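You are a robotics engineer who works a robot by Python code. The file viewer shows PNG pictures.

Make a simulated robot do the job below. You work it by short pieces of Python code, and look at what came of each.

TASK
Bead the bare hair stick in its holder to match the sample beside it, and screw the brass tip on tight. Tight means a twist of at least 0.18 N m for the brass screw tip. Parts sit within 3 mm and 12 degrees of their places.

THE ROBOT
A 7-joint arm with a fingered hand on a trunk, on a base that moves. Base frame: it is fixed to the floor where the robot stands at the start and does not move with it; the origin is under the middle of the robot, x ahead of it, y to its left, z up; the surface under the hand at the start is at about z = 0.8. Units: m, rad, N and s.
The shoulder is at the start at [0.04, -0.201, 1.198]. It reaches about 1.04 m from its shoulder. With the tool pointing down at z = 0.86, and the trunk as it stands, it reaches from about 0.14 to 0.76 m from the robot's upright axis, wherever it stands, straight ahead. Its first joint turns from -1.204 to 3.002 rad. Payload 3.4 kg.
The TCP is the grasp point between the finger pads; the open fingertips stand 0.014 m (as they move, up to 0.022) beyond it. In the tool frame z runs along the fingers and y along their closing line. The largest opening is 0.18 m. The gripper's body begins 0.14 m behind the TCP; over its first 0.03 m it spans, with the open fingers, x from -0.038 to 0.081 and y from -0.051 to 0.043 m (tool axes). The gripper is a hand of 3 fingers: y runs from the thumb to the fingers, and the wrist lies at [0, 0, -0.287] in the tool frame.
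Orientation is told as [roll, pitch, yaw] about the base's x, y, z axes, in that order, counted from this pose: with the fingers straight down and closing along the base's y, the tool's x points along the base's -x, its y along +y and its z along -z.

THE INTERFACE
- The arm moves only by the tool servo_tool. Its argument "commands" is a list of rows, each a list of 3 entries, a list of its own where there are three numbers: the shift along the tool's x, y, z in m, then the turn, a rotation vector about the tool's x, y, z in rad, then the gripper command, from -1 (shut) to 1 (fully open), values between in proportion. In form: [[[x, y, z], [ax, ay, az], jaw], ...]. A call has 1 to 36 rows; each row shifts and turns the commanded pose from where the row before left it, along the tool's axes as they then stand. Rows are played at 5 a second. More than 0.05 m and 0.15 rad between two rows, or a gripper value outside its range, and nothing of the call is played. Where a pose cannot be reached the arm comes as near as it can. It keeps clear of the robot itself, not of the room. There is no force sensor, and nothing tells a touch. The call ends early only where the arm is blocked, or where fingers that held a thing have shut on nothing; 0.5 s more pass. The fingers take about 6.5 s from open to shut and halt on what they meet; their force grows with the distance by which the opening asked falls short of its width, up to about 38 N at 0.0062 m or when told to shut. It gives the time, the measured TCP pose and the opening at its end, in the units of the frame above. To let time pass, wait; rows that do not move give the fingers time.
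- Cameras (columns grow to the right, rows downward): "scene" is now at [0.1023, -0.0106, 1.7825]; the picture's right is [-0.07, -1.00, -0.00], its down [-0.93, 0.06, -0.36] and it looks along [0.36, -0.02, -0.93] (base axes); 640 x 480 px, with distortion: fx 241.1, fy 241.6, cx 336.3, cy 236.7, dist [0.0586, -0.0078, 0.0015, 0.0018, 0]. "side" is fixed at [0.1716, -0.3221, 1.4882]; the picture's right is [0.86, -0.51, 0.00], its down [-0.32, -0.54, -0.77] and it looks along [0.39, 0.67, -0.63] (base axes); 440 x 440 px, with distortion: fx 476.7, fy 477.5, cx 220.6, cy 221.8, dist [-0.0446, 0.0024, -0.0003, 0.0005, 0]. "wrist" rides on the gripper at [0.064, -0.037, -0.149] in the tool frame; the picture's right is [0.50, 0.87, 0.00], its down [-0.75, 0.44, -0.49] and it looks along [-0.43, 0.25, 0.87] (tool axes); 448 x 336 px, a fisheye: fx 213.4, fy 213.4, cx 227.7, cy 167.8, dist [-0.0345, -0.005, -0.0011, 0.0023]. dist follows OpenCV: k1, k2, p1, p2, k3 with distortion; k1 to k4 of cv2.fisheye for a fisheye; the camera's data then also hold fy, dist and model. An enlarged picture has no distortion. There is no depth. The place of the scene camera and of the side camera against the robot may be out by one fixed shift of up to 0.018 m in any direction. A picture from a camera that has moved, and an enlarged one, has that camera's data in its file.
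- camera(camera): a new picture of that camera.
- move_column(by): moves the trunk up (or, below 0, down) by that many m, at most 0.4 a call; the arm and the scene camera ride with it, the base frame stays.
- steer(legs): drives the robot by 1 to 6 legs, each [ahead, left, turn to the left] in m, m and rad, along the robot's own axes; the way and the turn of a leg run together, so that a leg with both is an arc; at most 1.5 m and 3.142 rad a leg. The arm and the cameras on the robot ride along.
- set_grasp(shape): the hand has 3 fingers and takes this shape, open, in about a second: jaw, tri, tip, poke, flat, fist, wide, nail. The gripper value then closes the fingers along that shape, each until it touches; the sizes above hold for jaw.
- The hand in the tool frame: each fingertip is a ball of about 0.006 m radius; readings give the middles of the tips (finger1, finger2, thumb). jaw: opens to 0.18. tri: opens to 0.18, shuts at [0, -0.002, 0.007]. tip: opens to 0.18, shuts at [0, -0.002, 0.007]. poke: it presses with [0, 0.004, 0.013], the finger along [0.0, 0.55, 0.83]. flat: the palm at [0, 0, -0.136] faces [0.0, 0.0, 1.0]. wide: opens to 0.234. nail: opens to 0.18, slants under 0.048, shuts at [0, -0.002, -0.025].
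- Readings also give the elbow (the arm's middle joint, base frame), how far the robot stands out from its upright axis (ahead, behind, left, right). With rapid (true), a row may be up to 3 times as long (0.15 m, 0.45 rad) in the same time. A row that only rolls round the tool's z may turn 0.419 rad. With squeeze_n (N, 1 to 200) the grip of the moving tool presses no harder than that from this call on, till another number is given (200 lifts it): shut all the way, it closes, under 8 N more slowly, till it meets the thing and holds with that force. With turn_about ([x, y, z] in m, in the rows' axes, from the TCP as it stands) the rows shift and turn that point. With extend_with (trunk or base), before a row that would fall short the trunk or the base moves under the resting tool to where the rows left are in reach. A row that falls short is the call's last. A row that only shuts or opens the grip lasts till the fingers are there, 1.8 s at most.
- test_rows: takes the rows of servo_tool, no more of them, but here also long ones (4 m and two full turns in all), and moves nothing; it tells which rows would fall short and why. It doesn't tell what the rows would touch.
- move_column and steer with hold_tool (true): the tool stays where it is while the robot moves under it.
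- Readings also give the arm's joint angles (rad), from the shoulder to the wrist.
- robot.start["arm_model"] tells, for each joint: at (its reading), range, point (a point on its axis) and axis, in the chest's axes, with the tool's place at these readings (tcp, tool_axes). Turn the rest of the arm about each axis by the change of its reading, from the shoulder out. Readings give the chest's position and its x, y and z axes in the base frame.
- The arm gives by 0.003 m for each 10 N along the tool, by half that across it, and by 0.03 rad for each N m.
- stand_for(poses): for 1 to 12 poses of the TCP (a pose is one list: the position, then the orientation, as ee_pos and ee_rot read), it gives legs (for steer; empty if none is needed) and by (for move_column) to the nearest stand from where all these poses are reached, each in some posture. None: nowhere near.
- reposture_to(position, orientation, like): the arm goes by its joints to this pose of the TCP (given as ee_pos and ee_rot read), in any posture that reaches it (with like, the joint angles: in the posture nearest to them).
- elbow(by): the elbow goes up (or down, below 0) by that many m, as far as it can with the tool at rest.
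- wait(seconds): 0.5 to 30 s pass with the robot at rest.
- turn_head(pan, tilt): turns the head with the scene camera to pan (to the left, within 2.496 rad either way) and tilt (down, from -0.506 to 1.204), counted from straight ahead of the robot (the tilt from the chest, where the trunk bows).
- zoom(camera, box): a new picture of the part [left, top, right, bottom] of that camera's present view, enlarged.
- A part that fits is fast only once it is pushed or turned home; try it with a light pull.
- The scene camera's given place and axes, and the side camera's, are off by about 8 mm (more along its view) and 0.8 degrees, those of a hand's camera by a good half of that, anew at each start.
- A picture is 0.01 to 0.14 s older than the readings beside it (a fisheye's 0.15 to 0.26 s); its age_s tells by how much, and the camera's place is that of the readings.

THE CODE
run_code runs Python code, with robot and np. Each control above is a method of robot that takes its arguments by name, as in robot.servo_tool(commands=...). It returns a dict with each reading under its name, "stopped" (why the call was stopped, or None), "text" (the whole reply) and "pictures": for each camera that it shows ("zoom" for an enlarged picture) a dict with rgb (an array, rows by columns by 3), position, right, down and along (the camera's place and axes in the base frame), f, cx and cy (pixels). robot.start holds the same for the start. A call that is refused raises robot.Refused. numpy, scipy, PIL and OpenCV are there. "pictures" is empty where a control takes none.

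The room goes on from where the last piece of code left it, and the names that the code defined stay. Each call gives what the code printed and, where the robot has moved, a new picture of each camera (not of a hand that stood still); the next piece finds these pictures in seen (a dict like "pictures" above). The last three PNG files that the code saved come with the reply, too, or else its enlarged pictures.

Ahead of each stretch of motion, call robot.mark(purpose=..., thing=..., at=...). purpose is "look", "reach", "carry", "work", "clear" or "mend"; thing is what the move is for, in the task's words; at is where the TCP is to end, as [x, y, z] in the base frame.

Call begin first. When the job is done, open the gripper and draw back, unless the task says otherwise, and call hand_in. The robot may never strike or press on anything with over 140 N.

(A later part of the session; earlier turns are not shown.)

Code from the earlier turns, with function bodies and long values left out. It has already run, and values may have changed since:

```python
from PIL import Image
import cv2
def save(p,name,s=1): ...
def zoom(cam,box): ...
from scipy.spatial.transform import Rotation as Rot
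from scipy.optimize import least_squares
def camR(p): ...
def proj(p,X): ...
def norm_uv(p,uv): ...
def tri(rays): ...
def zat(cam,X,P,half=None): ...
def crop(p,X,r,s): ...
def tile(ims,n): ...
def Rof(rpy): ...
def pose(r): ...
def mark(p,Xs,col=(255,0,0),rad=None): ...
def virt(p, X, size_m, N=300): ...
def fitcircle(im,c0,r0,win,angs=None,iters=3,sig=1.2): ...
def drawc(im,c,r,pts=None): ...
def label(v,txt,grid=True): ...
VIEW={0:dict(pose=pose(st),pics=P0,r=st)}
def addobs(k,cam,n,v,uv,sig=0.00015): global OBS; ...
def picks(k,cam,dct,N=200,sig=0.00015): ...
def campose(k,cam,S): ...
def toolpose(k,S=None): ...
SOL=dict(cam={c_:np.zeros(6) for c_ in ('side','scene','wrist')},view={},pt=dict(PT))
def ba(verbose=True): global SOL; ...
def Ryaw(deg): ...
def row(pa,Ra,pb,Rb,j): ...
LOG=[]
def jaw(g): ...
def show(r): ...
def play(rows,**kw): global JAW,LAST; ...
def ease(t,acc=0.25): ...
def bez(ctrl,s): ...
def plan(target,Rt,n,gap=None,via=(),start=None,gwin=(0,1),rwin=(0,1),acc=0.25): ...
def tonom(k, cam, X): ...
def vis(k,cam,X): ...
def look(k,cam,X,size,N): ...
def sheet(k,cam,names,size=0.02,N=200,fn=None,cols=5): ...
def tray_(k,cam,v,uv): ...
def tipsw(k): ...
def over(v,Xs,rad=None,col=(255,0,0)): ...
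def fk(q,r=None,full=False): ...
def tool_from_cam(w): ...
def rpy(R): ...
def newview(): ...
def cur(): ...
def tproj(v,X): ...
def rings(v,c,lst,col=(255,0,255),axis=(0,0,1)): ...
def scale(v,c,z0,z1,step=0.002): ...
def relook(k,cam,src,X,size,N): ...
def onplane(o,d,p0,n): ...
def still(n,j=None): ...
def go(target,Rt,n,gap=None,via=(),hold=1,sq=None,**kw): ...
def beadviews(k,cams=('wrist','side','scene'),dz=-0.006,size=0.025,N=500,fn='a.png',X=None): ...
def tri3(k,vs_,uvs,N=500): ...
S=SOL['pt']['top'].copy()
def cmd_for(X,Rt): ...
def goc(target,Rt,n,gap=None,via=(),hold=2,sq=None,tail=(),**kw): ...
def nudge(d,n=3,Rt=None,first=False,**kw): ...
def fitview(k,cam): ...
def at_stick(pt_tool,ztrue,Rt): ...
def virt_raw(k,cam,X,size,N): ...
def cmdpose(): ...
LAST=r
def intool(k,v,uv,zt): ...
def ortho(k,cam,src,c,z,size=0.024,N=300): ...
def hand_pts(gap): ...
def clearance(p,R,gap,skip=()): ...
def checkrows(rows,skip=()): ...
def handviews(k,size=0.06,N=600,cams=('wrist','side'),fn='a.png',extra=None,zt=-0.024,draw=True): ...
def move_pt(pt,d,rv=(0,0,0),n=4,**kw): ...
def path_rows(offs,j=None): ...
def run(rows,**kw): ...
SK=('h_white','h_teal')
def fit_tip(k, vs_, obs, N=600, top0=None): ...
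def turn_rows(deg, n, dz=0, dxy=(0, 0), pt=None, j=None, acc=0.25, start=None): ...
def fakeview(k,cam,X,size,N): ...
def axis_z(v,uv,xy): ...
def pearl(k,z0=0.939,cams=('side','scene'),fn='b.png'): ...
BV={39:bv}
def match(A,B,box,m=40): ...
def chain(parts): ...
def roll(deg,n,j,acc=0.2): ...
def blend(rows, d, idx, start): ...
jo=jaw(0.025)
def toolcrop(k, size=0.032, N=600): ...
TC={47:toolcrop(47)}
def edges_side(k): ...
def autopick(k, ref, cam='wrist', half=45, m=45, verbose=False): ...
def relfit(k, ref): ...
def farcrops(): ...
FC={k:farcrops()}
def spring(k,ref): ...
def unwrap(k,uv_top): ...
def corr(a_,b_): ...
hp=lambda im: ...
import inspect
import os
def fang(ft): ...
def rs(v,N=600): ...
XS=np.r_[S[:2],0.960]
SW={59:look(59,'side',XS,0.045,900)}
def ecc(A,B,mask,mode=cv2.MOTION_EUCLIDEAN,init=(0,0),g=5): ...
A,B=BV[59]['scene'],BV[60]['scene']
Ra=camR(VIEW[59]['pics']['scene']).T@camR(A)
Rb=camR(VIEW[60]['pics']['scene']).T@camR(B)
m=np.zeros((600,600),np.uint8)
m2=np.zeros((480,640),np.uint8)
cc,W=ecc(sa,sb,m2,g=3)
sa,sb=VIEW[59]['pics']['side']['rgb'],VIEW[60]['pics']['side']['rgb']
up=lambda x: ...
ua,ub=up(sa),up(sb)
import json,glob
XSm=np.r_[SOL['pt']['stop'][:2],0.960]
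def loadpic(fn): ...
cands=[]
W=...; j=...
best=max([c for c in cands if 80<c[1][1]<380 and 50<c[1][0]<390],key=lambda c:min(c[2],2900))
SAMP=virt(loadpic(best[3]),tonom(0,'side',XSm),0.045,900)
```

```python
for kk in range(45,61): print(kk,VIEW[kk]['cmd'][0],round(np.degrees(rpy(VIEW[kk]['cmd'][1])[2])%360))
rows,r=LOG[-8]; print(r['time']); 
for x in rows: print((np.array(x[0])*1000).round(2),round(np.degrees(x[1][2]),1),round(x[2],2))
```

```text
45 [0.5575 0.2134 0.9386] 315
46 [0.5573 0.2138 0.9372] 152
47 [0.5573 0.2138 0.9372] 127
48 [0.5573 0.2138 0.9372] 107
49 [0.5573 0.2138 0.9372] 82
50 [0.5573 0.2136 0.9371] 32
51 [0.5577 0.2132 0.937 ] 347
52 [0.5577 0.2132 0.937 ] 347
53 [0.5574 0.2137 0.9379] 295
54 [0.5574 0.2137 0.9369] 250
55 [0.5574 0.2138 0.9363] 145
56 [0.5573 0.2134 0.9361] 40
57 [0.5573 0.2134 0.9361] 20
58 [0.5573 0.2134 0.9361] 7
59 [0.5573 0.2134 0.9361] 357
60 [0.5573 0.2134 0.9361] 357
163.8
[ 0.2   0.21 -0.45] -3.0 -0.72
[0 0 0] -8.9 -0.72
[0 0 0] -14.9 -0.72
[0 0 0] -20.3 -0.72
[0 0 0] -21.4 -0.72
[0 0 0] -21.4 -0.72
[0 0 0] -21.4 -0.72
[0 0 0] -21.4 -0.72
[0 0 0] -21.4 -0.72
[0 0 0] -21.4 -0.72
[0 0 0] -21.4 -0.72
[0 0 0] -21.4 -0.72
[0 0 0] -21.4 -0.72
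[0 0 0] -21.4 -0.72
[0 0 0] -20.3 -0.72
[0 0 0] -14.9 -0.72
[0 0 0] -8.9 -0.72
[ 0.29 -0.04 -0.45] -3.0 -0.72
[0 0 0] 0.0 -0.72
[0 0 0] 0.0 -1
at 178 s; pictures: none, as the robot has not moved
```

```python
def record(k,show_=True):
    BV[k]=beadviews(k,X=S+[0,0,0.004],size=0.032,N=600)
    SW[k]=look(k,'side',XS,0.045,900); TC[k]=toolcrop(k); FC[k]=farcrops()
    print(fang(LAST['fingertips']))
def pair(a,b):
    save(tile([label(BV[kk][c],f'{c} {kk}') for kk in (a,b) for c in ('wrist','side','scene')],3),'a.png')
    save(tile([label(SW[a],f'{a}'),label(SW[b],f'{b}'),label(rs(TC[a],900),f'{a}'),label(rs(TC[b],900),f'{b}')],2),'b.png')
rows=chain([lambda s:blend(roll(-290,17,jo),(0.1,0.3,3.4),(0,16),s)])+still(1,jo)+still(2,-1)
checkrows(rows,skip=SK+('tiptop',))
t=robot.test_rows(commands=rows); print(t['text'][:300])
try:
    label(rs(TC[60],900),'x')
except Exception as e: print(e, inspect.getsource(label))
robot.mark(purpose="reach",thing="brass screw tip",at=[0.5566,0.214,0.9428])
k=run(rows,squeeze_n=22); record(k)
save(tile([label(SW[kk],f'{kk}') for kk in (k-1,k)],2),'b.png')
```

```text
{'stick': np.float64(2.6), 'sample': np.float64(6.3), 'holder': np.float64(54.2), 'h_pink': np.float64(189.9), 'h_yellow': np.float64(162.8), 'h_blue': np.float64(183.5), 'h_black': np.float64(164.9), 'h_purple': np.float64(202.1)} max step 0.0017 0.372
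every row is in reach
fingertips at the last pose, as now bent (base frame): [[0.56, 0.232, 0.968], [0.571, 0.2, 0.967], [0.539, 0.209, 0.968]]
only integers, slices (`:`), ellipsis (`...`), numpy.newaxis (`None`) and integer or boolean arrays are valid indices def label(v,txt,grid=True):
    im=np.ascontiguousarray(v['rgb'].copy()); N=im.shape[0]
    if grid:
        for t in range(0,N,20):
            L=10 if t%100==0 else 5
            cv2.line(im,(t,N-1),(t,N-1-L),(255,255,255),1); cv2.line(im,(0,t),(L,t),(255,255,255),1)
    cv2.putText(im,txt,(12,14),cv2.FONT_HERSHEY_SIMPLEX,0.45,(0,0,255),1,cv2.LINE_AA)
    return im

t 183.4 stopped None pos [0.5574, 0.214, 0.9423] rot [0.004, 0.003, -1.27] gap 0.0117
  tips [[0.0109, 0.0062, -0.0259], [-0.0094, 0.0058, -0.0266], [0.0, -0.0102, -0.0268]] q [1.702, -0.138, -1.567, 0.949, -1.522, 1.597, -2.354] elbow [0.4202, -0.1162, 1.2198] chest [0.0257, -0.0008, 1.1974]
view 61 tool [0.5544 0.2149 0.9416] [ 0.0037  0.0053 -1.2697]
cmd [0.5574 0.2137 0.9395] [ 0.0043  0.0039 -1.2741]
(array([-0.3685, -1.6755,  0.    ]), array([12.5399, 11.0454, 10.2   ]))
at 183 s; pictures: scene, wrist, side, a.png, b.png
```

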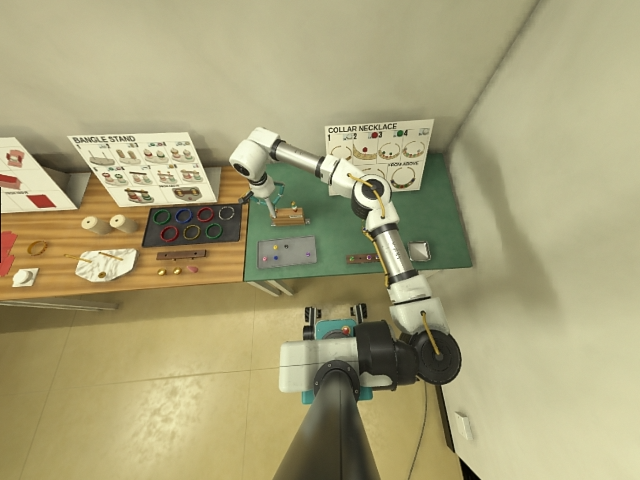

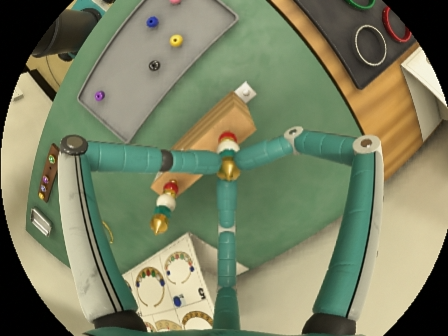

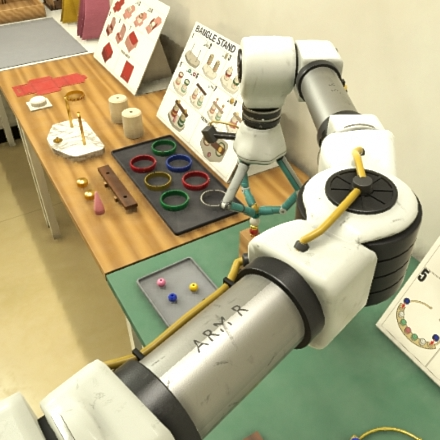

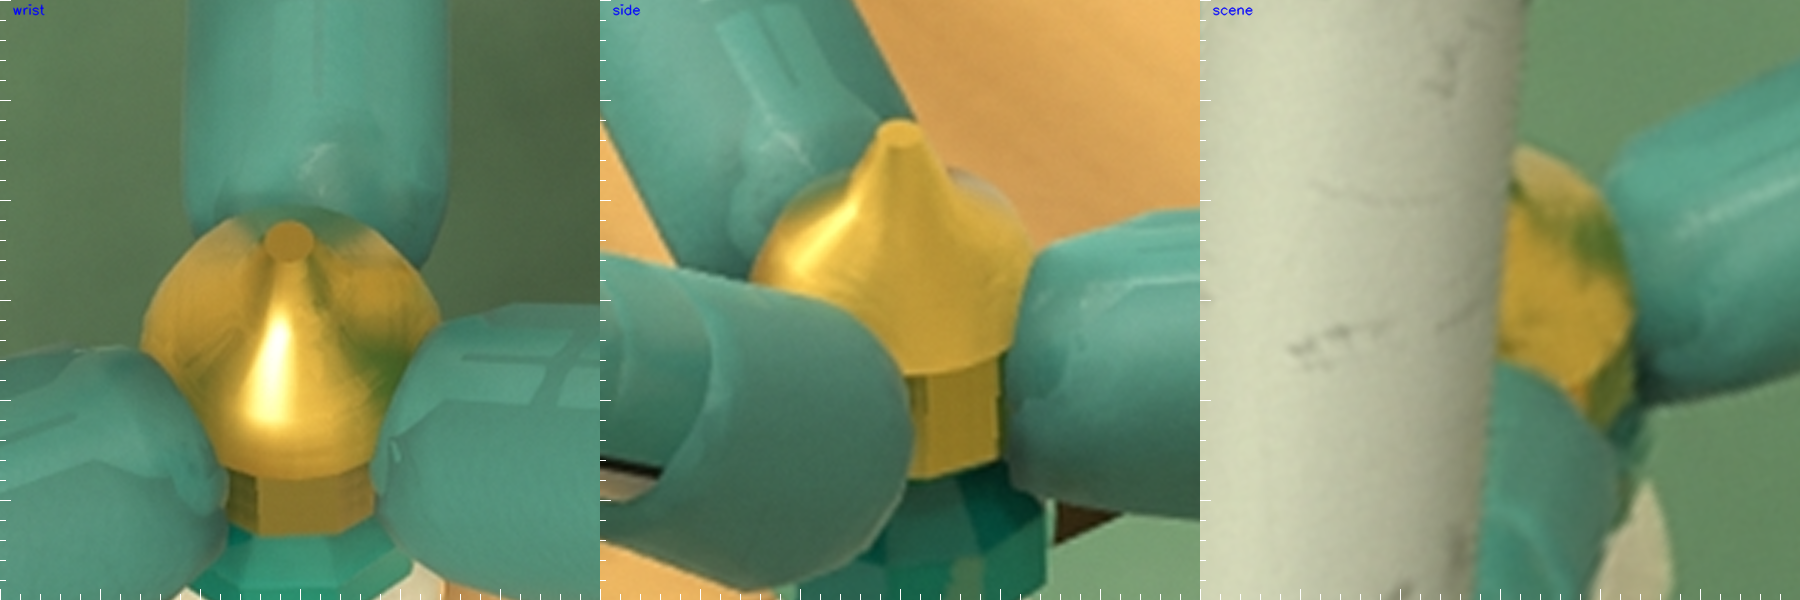

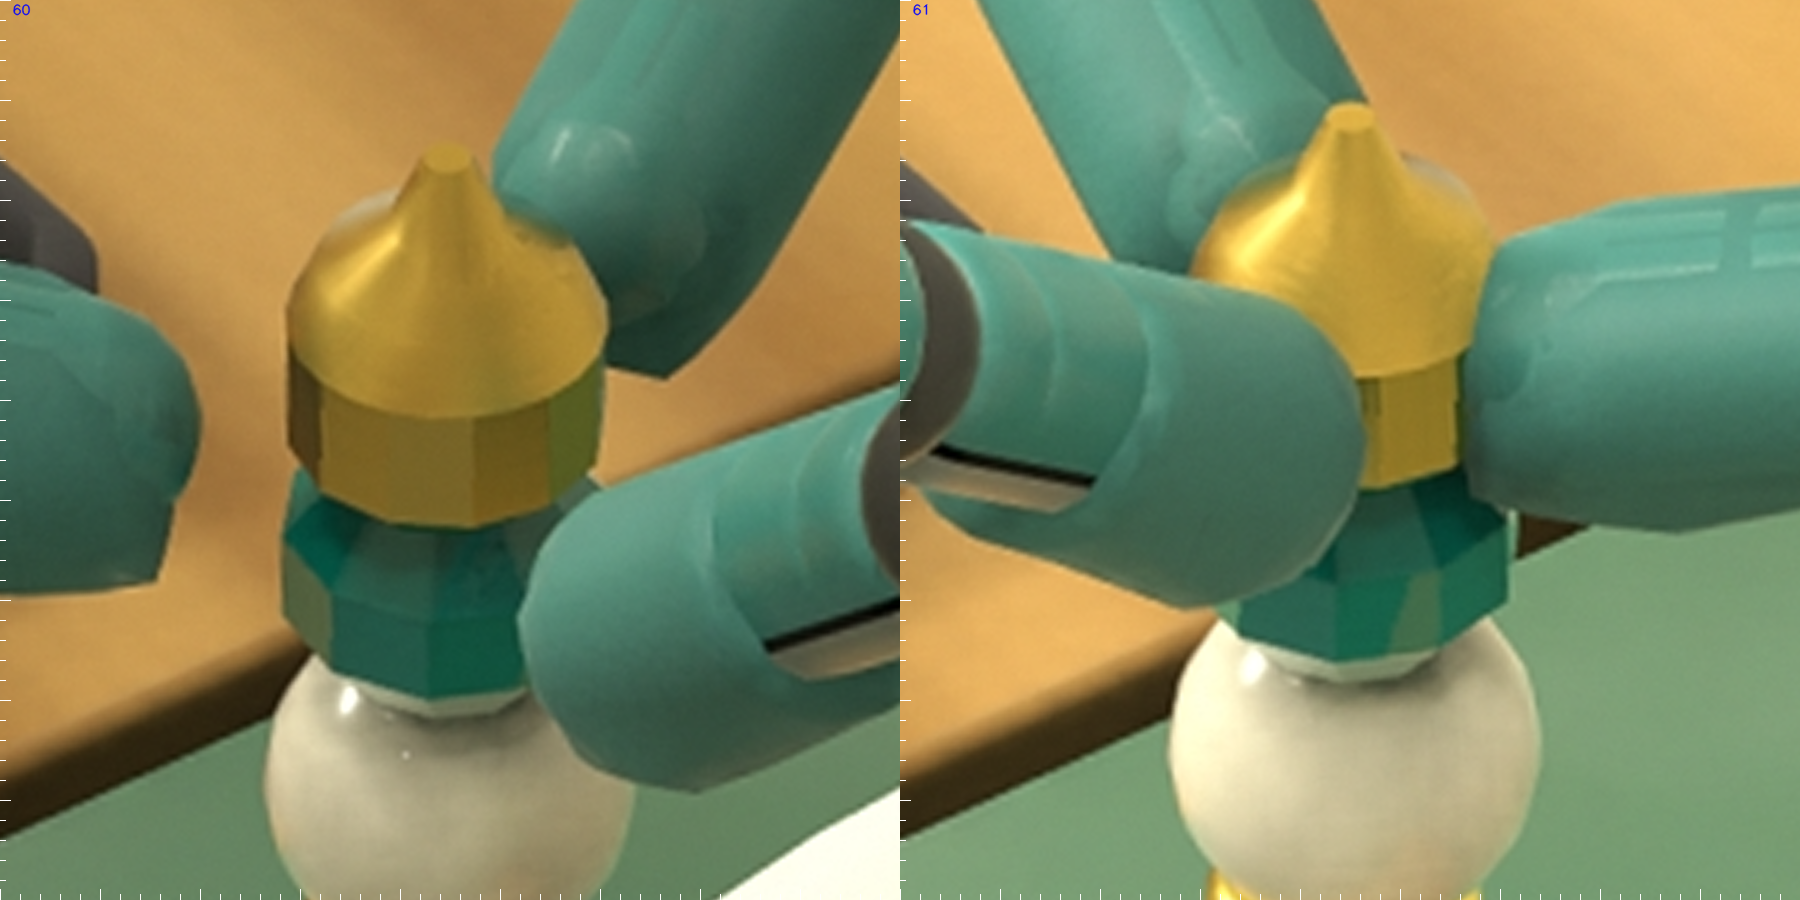

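```python
def pair(a,b):
    save(tile([label(SW[a],f'{a}'),label(SW[b],f'{b}'),label(dict(rgb=rs(TC[a],900)),f'{a}'),label(dict(rgb=rs(TC[b],900)),f'{b}')],2),'a.png')
robot.mark(purpose="work",thing="brass screw tip",at=[0.5566,0.214,0.941])
rows=chain([lambda s:blend(roll(37,6,-1),(0,0,-1.9),(0,1,2),s)])+still(3,-1)
k=run(rows); record(k); pair(k-1,k)
```

```text
t 185.3 stopped None pos [0.5566, 0.2144, 0.942] rot [0.002, 0.008, -1.918] gap 0.0113
  tips [[0.0118, 0.004, -0.0258], [-0.0067, 0.0074, -0.0259], [0.0, -0.0102, -0.0268]] q [1.703, -0.134, -1.574, 0.956, -1.518, 1.588, -1.703] elbow [0.415, -0.1157, 1.2197] chest [0.0253, -0.0007, 1.1978]
view 62 tool [0.5554 0.2136 0.9422] [ 0.004   0.0113 -1.9176]
cmd [0.5574 0.2137 0.9376] [ 0.0011  0.0057 -1.9199]
(array([-11.2742, -17.8421,   0.    ]), array([12.4595,  9.9825, 10.2   ]))
at 185 s; pictures: scene, wrist, side, a.png
```

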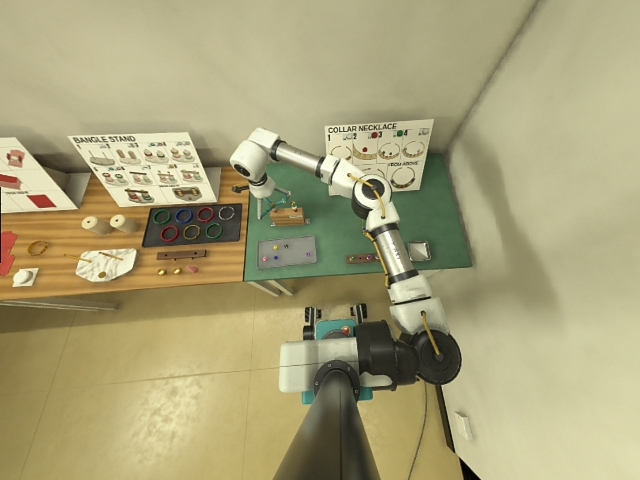

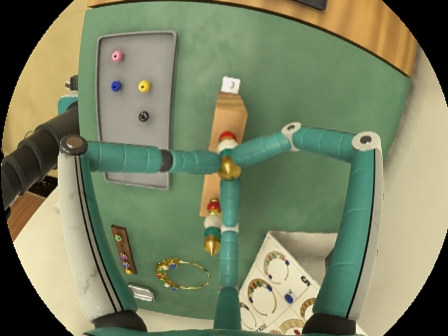

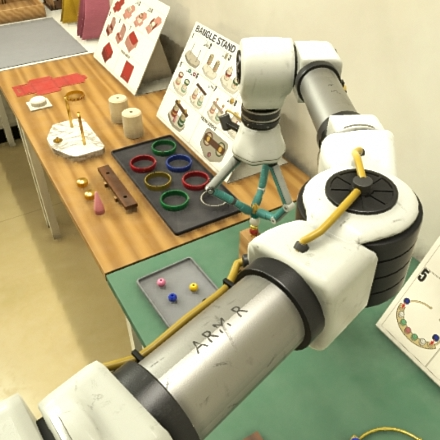

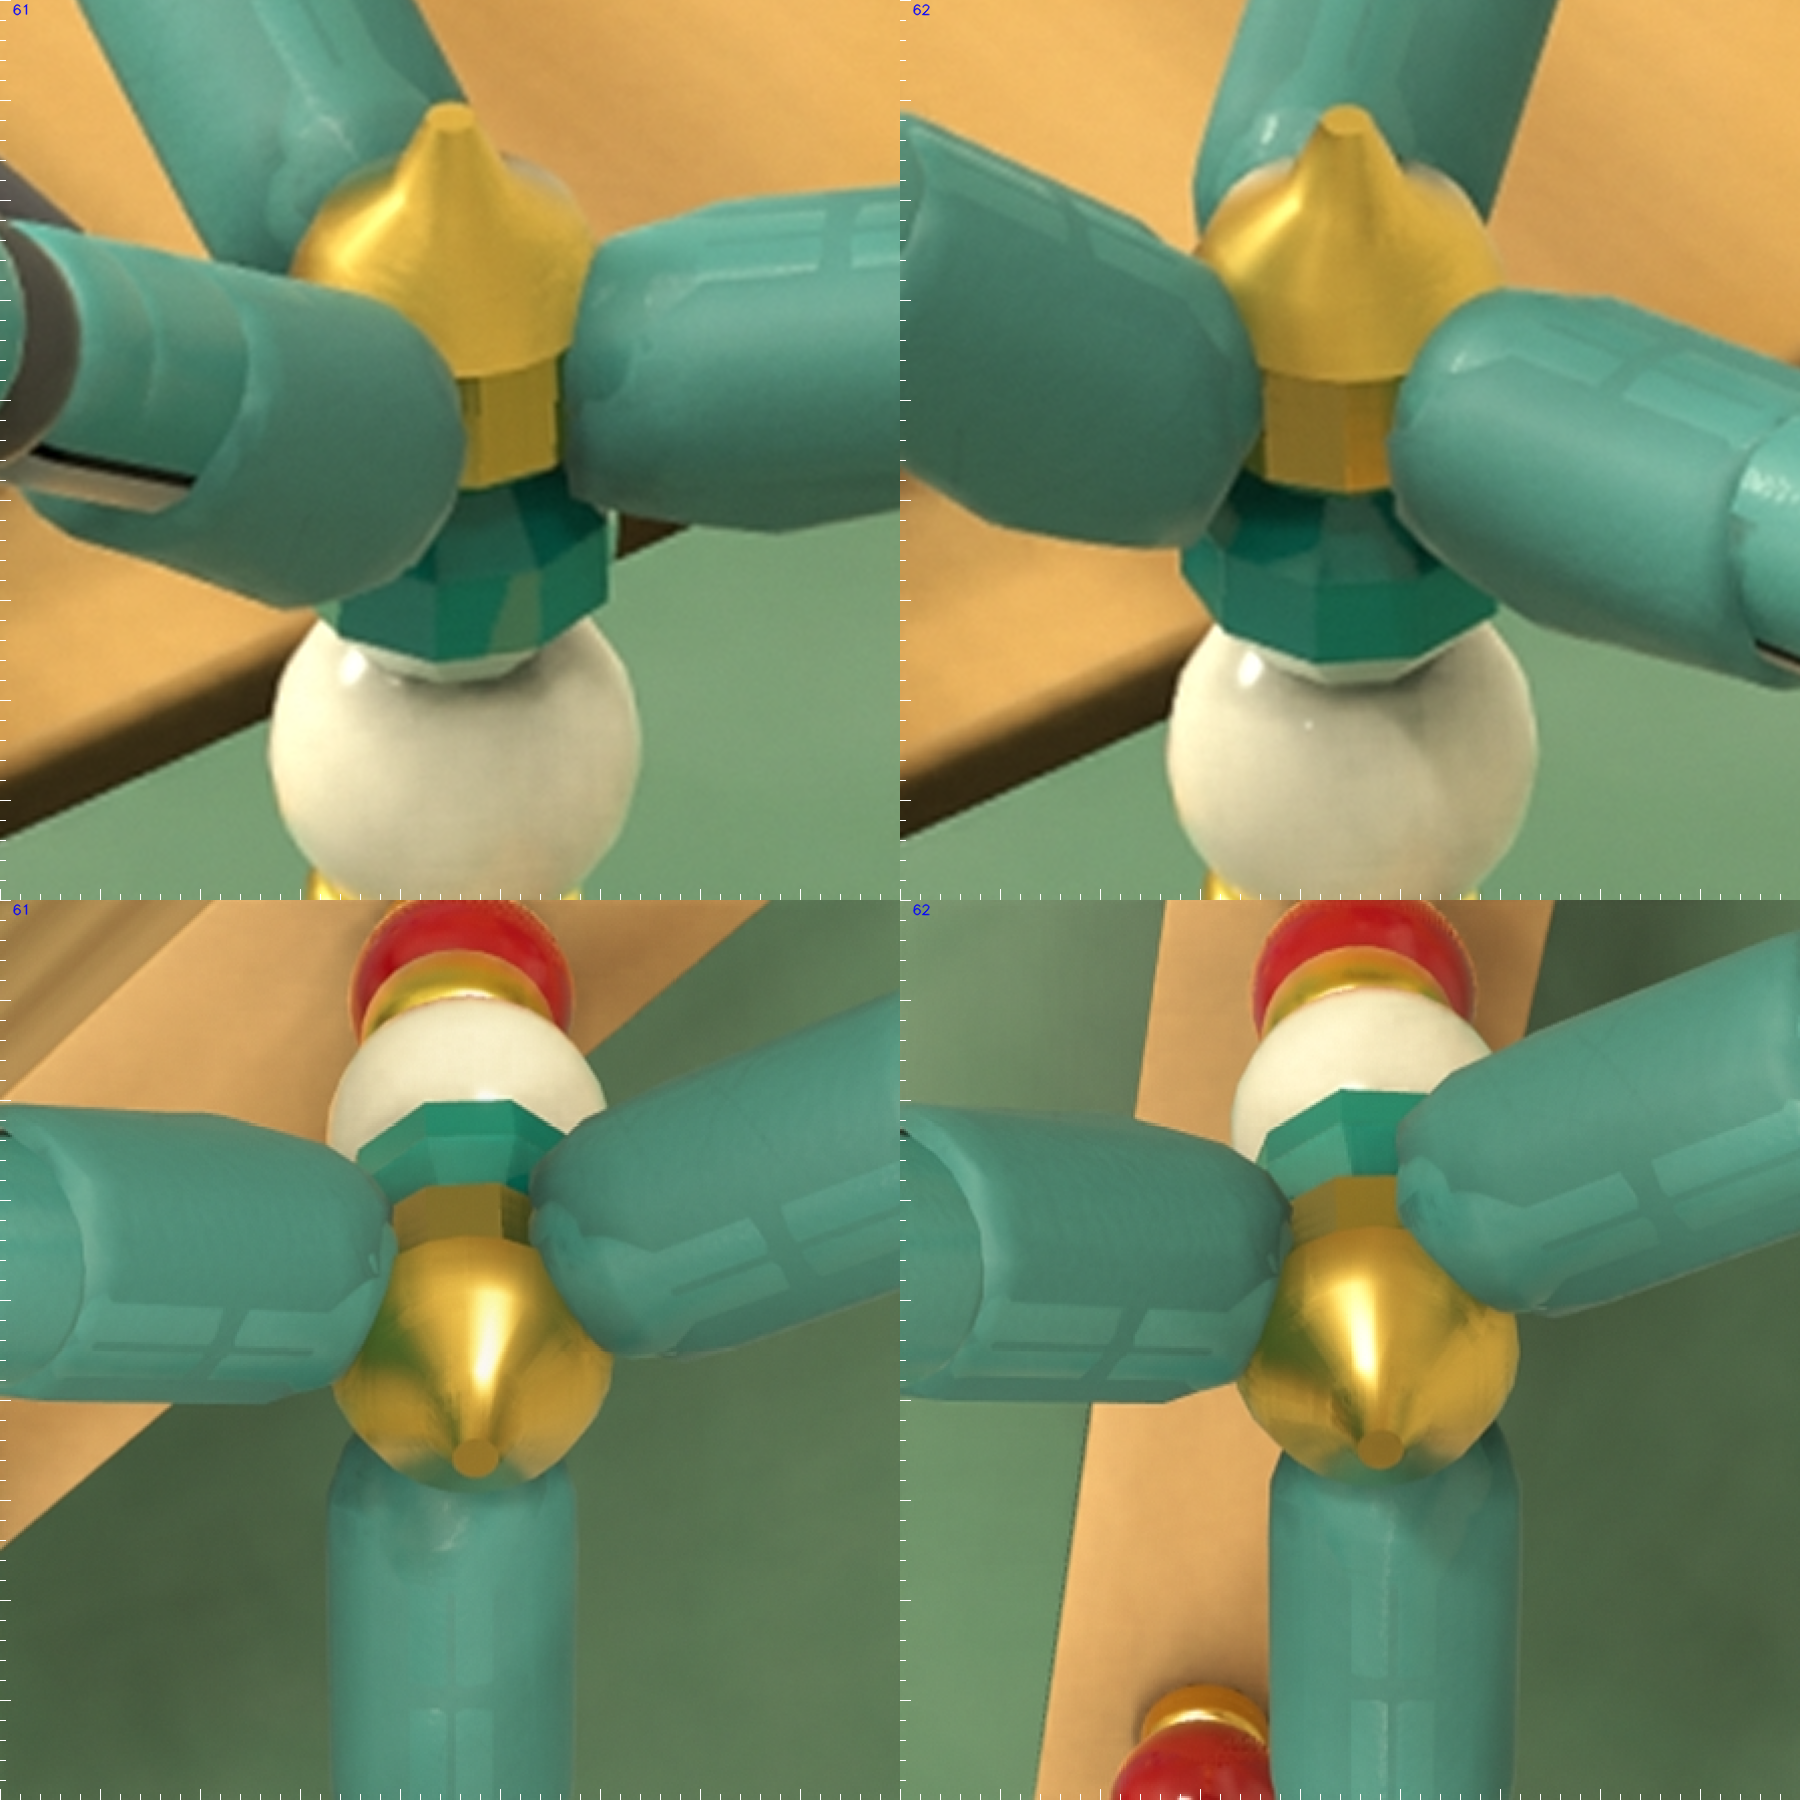

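```python
print([round(float(np.degrees(x[1][2])),1) for r_,rr_ in LOG if rr_['time']==165.8 for x in r_], rpy(VIEW[54]['cmd'][1]),rpy(VIEW[62]['cmd'][1]))
HM=np.zeros((336,448),np.uint8); cv2.circle(HM,(228,168),205,255,-1); HM[:8]=0; HM[300:]=0
for a_,b_,w_ in (((72,148),(228,163),52),((72,148),(100,335),74),((228,160),(295,135),56),((295,135),(368,145),54),((368,145),(340,335),70),((228,130),(228,335),52)): cv2.line(HM,a_,b_,0,w_)
def springfull(k,ref):
    A,B=VIEW[ref]['pics']['wrist'],VIEW[k]['pics']['wrist']
    o0,R0_=campose(ref,'wrist',SOL); c0=toolpose(ref)[0]; U=3
    ga,gb=[cv2.resize(cv2.cvtColor(x['rgb'],cv2.COLOR_RGB2GRAY),None,fx=U,fy=U,interpolation=cv2.INTER_CUBIC) for x in (A,B)]
    gb=np.clip(gb*(ga.mean()/gb.mean()),0,255).astype(np.uint8)
    pa=cv2.goodFeaturesToTrack(ga,300,0.02,15,blockSize=11,mask=cv2.resize(HM,None,fx=U,fy=U,interpolation=0))
    pb,ok,er=cv2.calcOpticalFlowPyrLK(ga,gb,pa,None,winSize=(31,31),maxLevel=2)
    Xs=[];Ds=[]
    for u,v,o_,e_ in zip(pa[:,0],pb[:,0],ok[:,0],er[:,0]):
        if not o_ or e_>10: continue
        u=(u+0.5)/U-0.5; v=(v+0.5)/U-0.5
        da=np.r_[norm_uv(A,u)[0],1]; db=np.r_[norm_uv(B,v)[0],1]; d=R0_@da; d/=np.linalg.norm(d)
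        if d[2]>-0.2: continue
        X=o0+d*(0.81-o0[2])/d[2]
        Xh=o0+d*(0.9-o0[2])/d[2]; Xt=o0+d*(0.96-o0[2])/d[2]
        if any(0.53<Y[0]<0.585 and 0.10<Y[1]<0.25 for Y in (Xh,Xt)): continue
        Xs.append(X); Ds.append(db/np.linalg.norm(db))
    Xs=np.array(Xs);Ds=np.array(Ds)
    def res(x):
        E=Rot.from_rotvec(x[3:]).as_matrix(); o=c0+E@(o0-c0)+x[:3]; Xc=(Xs-o)@(E@R0_)
        return np.r_[((Xc/np.linalg.norm(Xc,axis=1)[:,None]-Ds)/0.0004).ravel(),x[:3]/0.002]
    s=least_squares(res,np.zeros(6),x_scale=0.001,loss='soft_l1'); s=least_squares(res,s.x,x_scale=0.001,loss='cauchy')
    print(k,'vs',ref,'n',len(Xs),'shift mm',s.x[:3]*1000,'turn mrad',s.x[3:]*1000,'median res',np.median(abs(s.fun)).round(2),'sd yaw',(np.sqrt(np.linalg.inv(s.jac.T@s.jac)[5,5])*1000).round(2)); return s.x
for a_,b_ in ((62,54),(60,59),(52,51),(42,41),(44,41),(51,41),(52,42),(46,39),(50,40)): springfull(a_,b_)
```

```text
[2.9, 7.6, 8.0, 8.0, 8.0, 7.6, 2.9, 0.0, 0.0] [ 0.0011  0.0057 -1.9199] [ 0.0011  0.0057 -1.9199]
62 vs 54 n 86 shift mm [-0.9881 -0.4112  1.0678] turn mrad [-0.0052 -8.9514 -8.8835] median res 0.9 sd yaw 0.15
60 vs 59 n 80 shift mm [-0.5897 -0.1098  0.6803] turn mrad [  0.3223  -0.6085 -11.0539] median res 0.53 sd yaw 0.11
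52 vs 51 n 70 shift mm [ 0.1301 -0.4023  0.0655] turn mrad [ 0.4578 -0.1661 -1.1081] median res 0.36 sd yaw 0.09
42 vs 41 n 83 shift mm [ 0.4058  0.0536 -0.0183] turn mrad [ 0.4934  0.2097 -5.8432] median res 0.45 sd yaw 0.09
44 vs 41 n 84 shift mm [-0.3812  0.0289  0.5835] turn mrad [ 3.1     0.4653 -3.347 ] median res 0.44 sd yaw 0.09
51 vs 41 n 85 shift mm [-0.2449 -0.6992 -0.1939] turn mrad [ 2.9365  1.6415 -5.9349] median res 0.64 sd yaw 0.1
52 vs 42 n 73 shift mm [-0.4441 -1.1531 -0.1664] turn mrad [ 2.5692  1.1541 -1.5522] median res 0.46 sd yaw 0.1
46 vs 39 n 110 shift mm [-0.1941  0.6029 -1.232 ] turn mrad [-0.7921  2.9066 -8.5378] median res 0.96 sd yaw 0.13
50 vs 40 n 51 shift mm [-0.0369 -0.858  -0.3371] turn mrad [5.5936 6.4479 0.2873] median res 0.75 sd yaw 0.18
at 185 s; pictures: none, as the robot has not moved
```

```python
def handcrops(k):
    p,R=toolpose(k); pics=VIEW[k]['pics']; out={}
    return {c:[zoom(c,b) for b in bs] for c,bs in HB.items()}
HB={'side':[[212,95,292,175]],'scene':[[222,160,302,220]]}
HC={62:handcrops(62)}
robot.mark(purpose="clear",thing="brass screw tip",at=[0.5566,0.214,0.941])
k=run(still(2,jo)); record(k); HC[k]=handcrops(k)
spring(k,k-1); springfull(k,k-1); pair(k-1,k)
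save(tile([HC[kk]['side'][0]['rgb'] for kk in (62,63)],2),'b.png')
```

```text
t 186.7 stopped None pos [0.5557, 0.2148, 0.9407] rot [-0.001, 0.006, -1.92] gap 0.0252
  tips [[0.0155, 0.0089, -0.0253], [-0.0156, 0.0097, -0.0244], [0.0, -0.019, -0.0248]] q [1.702, -0.136, -1.574, 0.949, -1.517, 1.59, -1.707] elbow [0.4179, -0.1155, 1.2173] chest [0.0254, -0.0019, 1.197]
view 63 tool [0.5561 0.2152 0.9399] [-0.0023  0.0077 -1.9197]
cmd [0.5574 0.2137 0.9376] [ 0.0011  0.0057 -1.9199]
(array([-0.1358, -1.8731,  0.    ]), array([17.8734, 18.3698, 19.    ]))
63 vs 62 n 95 shift mm [ 0.7396  0.4266 -0.4761] turn mrad [ 1.5152  9.5263 -5.4423] median res 0.5680061740322151 sd yaw 0.09697886808883524
63 vs 62 n 86 shift mm [ 1.4604  0.2697 -0.5147] turn mrad [ 1.0372 11.4079 -5.7314] median res 0.93 sd yaw 0.17
at 187 s; pictures: scene, wrist, side, a.png, b.png
```

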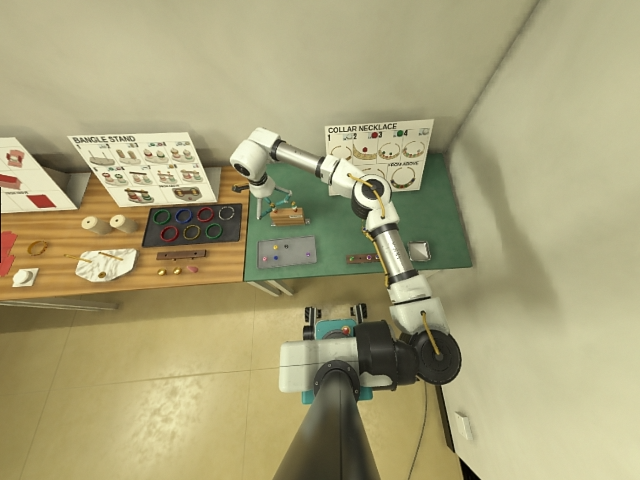

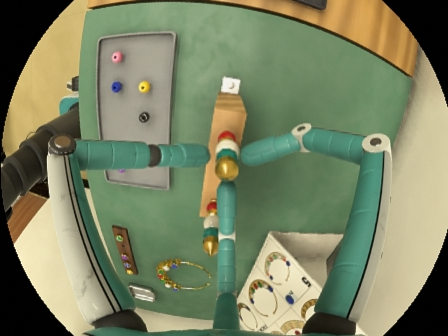

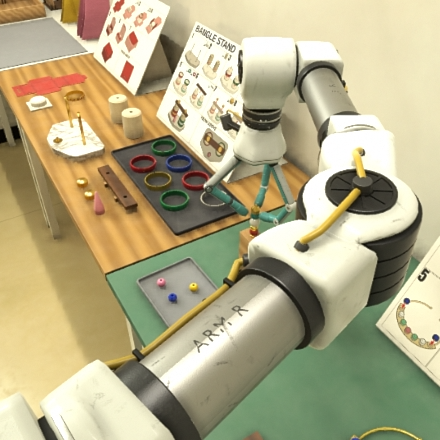

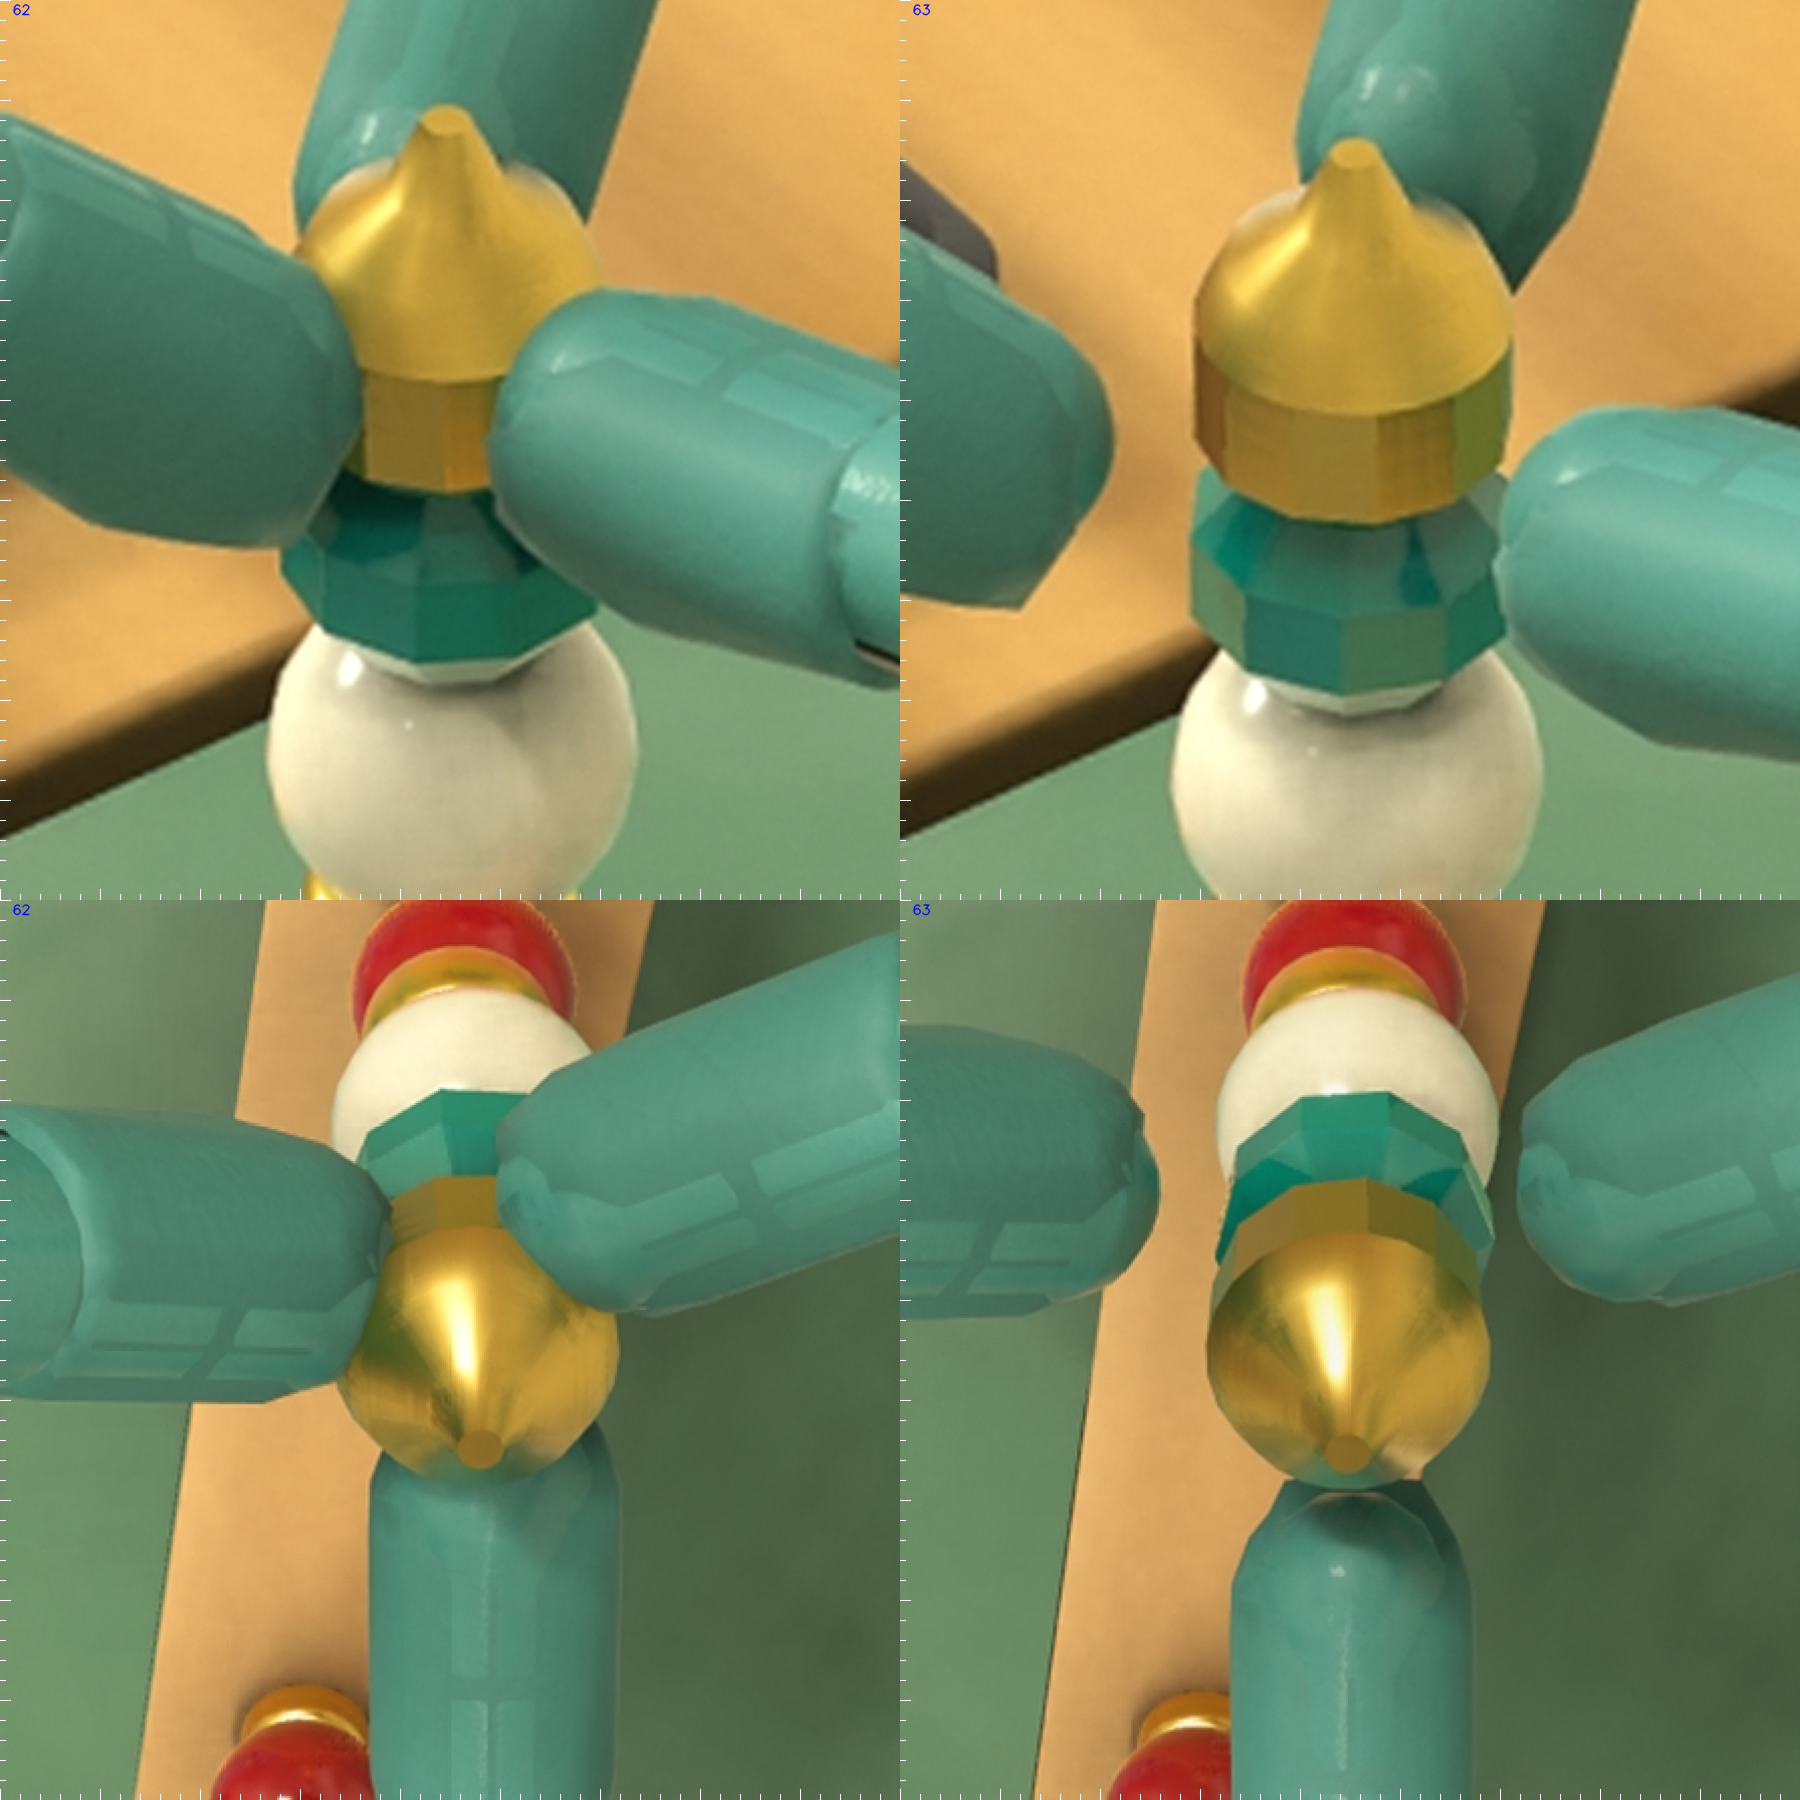

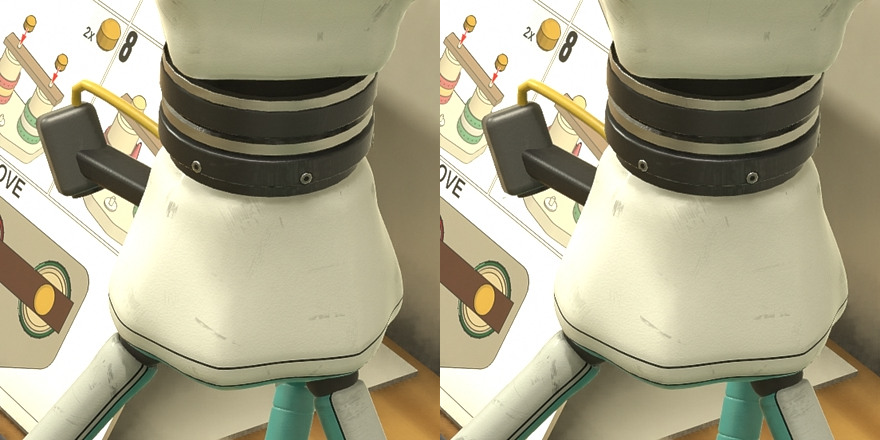

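```python
A,B=[cv2.resize(HC[kk]['side'][0]['rgb'],None,fx=2,fy=2,interpolation=cv2.INTER_CUBIC) for kk in (62,63)]
for nm,box in (('cam housing',(60,135,110,185)),('bolt L',(185,155,208,178)),('bolt R',(294,166,318,190)),('scuff L',(160,198,185,222)),('scuff mid',(190,312,230,340)),('scuff R',(305,308,350,326)),('link6 mark',(310,22,332,44)),('link6 left',(160,20,200,80)),('flange L',(156,80,176,125)),('flange R',(368,78,386,150)),('palm R',(385,240,410,300)),('palm L',(108,225,135,280))):
    try: print(nm,match(A,B,tuple(2*np.array(box)),m=24)/2)
    except Exception as e: print(nm,e)
o,_=campose(62,'side',SOL); f_=HC[62]['side'][0]['f']
for z in (1.08,1.10,1.15,1.19): print(z,proj(HC[62]['side'][0],tonom(62,'side',np.r_[S[:2],z])),np.linalg.norm(np.r_[S[:2],z]-o)/f_*1000,'mm/px')
print(robot.start['arm_model'])
for i,(a_,b_) in enumerate(zip(FC[62],FC[63])):
    H_,W_=a_['rgb'].shape[:2]
    try: print(i,match(a_['rgb'],b_['rgb'],(40,40,W_-40,H_-40),m=30))
    except Exception as e: print(i,e)
save(tile([x['rgb'] for x in FC[62]]+[x['rgb'] for x in FC[63]],7),'a.png')
```

```text
cam housing [ 5.8664 -0.3846]
bolt L [ 6.2588 -0.9401]
bolt R [ 6.0507 -0.5591]
scuff L [ 5.918  -1.1636]
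scuff mid [ 5.3528 -0.9984]
scuff R [ 5.0994 -0.3931]
link6 mark [ 6.669  -0.4417]
link6 left [ 6.9423 -0.9927]
flange L [ 6.5147 -1.0803]
flange R [5.9908 0.4379]
palm R [4.8736 0.4672]
palm L [3.9104 3.0455]
1.08 [[256.2536 327.7274]] 0.2999425615043545 mm/px
1.1 [[259.9997 268.6101]] 0.2960216426463473 mm/px
1.15 [[269.9383 111.7684]] 0.28688113624571865 mm/px
1.19 [[278.5378 -23.9399]] 0.28029776393149214 mm/px
{'at': [1.84918, 0.58591, -1.24006, 1.66696, -1.33727, 1.99264, 2.73144], 'range': [[-1.15192, 2.96706], [-0.40143, 2.56563], [-2.56563, 2.56563], [0.03491, 2.51327], [-2.86234, 2.86234], [-2.00713, 2.00713], [-3.00197, 3.00197]], 'point': [[0.0158, -0.1218, 0.0008], [0.0158, -0.1967, 0.0011], [0.1082, -0.2605, 0.0281], [0.3369, -0.3839, 0.1056], [0.4017, -0.3037, 0.1633], [0.4216, -0.0746, 0.2626], [0.4256, -0.0749, 0.2077]], 'axis': [[-0.0003, -1.0, 0.0035], [0.2781, -0.0035, -0.9605], [0.8002, -0.5523, 0.2337], [-0.4356, -0.2674, 0.8595], [0.3335, 0.839, 0.43], [-0.9142, 0.3992, -0.0698], [0.0735, -0.0061, -0.9973]], 'slides': [False, False, False, False, False, False, False], 'tcp': [0.4427, -0.0764, -0.0238], 'tool_axes': [[-0.9973, 0.0004, -0.0735], [0.0008, 1.0, -0.006], [0.0735, -0.0061, -0.9973]]}
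0 [3.1363 3.9457]
1 [-0.9083  1.7181]
2 [ 4.2864 -3.0791]
3 [5.3807 1.0175]
4 [5.2148 4.8008]
5 [5.0475 2.    ]
6 [5.0348 5.5359]
at 187 s; pictures: none, as the robot has not moved
```

```python
def roll_about(deg,n,j,c):
    rows=roll(deg,n,j); c=np.array(c)
    for x in rows: x[0]=list(map(float,c-Rot.from_rotvec(x[1]).as_matrix()@c))
    return rows
rows=[[[0,-0.0006,-0.002],[0,0,0],jo]]+still(1,jo)+still(1,-1)+[[[0,-0.0007,0.001],[0,0,0],-1],[[0,-0.0007,0.001],[0,0,0],-1]]+still(1,-1)+roll_about(46,8,-1,[0,0.002,0])+still(4,-1)
checkrows(rows,skip=SK+('tiptop',))
robot.mark(purpose="work",thing="brass screw tip",at=[0.5556,0.2158,0.941])
k=run(rows,squeeze_n=200); record(k); HC[k]=handcrops(k); pair(k-1,k)
save(tile([label(BV[k][c],f'{c} {k}') for c in ('wrist','side','scene')],3),'b.png')
```

```text
{'stick': np.float64(1.7), 'sample': np.float64(9.2), 'holder': np.float64(54.9), 'h_pink': np.float64(207.1), 'h_yellow': np.float64(170.4), 'h_blue': np.float64(199.2), 'h_black': np.float64(173.5), 'h_purple': np.float64(207.7)} max step 0.0021 0.125
t 191.1 stopped None pos [0.5555, 0.215, 0.9428] rot [-0.005, 0.007, -2.72] gap 0.0121
  tips [[0.0128, 0.0049, -0.0253], [-0.0086, 0.009, -0.0245], [0.0001, -0.0075, -0.029]] q [1.709, -0.141, -1.581, 0.948, -1.508, 1.587, -0.902] elbow [0.4148, -0.1139, 1.2203] chest [0.0242, -0.0025, 1.1957]
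view 64 tool [0.5537 0.2166 0.9422] [-0.0066  0.0096 -2.7225]
cmd [0.5566 0.2155 0.9377] [-0.0033  0.0048 -2.7227]
(array([ -9.0525, -16.302 ,   0.7639]), array([13.7058, 12.4483,  7.5007]))
at 191 s; pictures: scene, wrist, side, a.png, b.png
```

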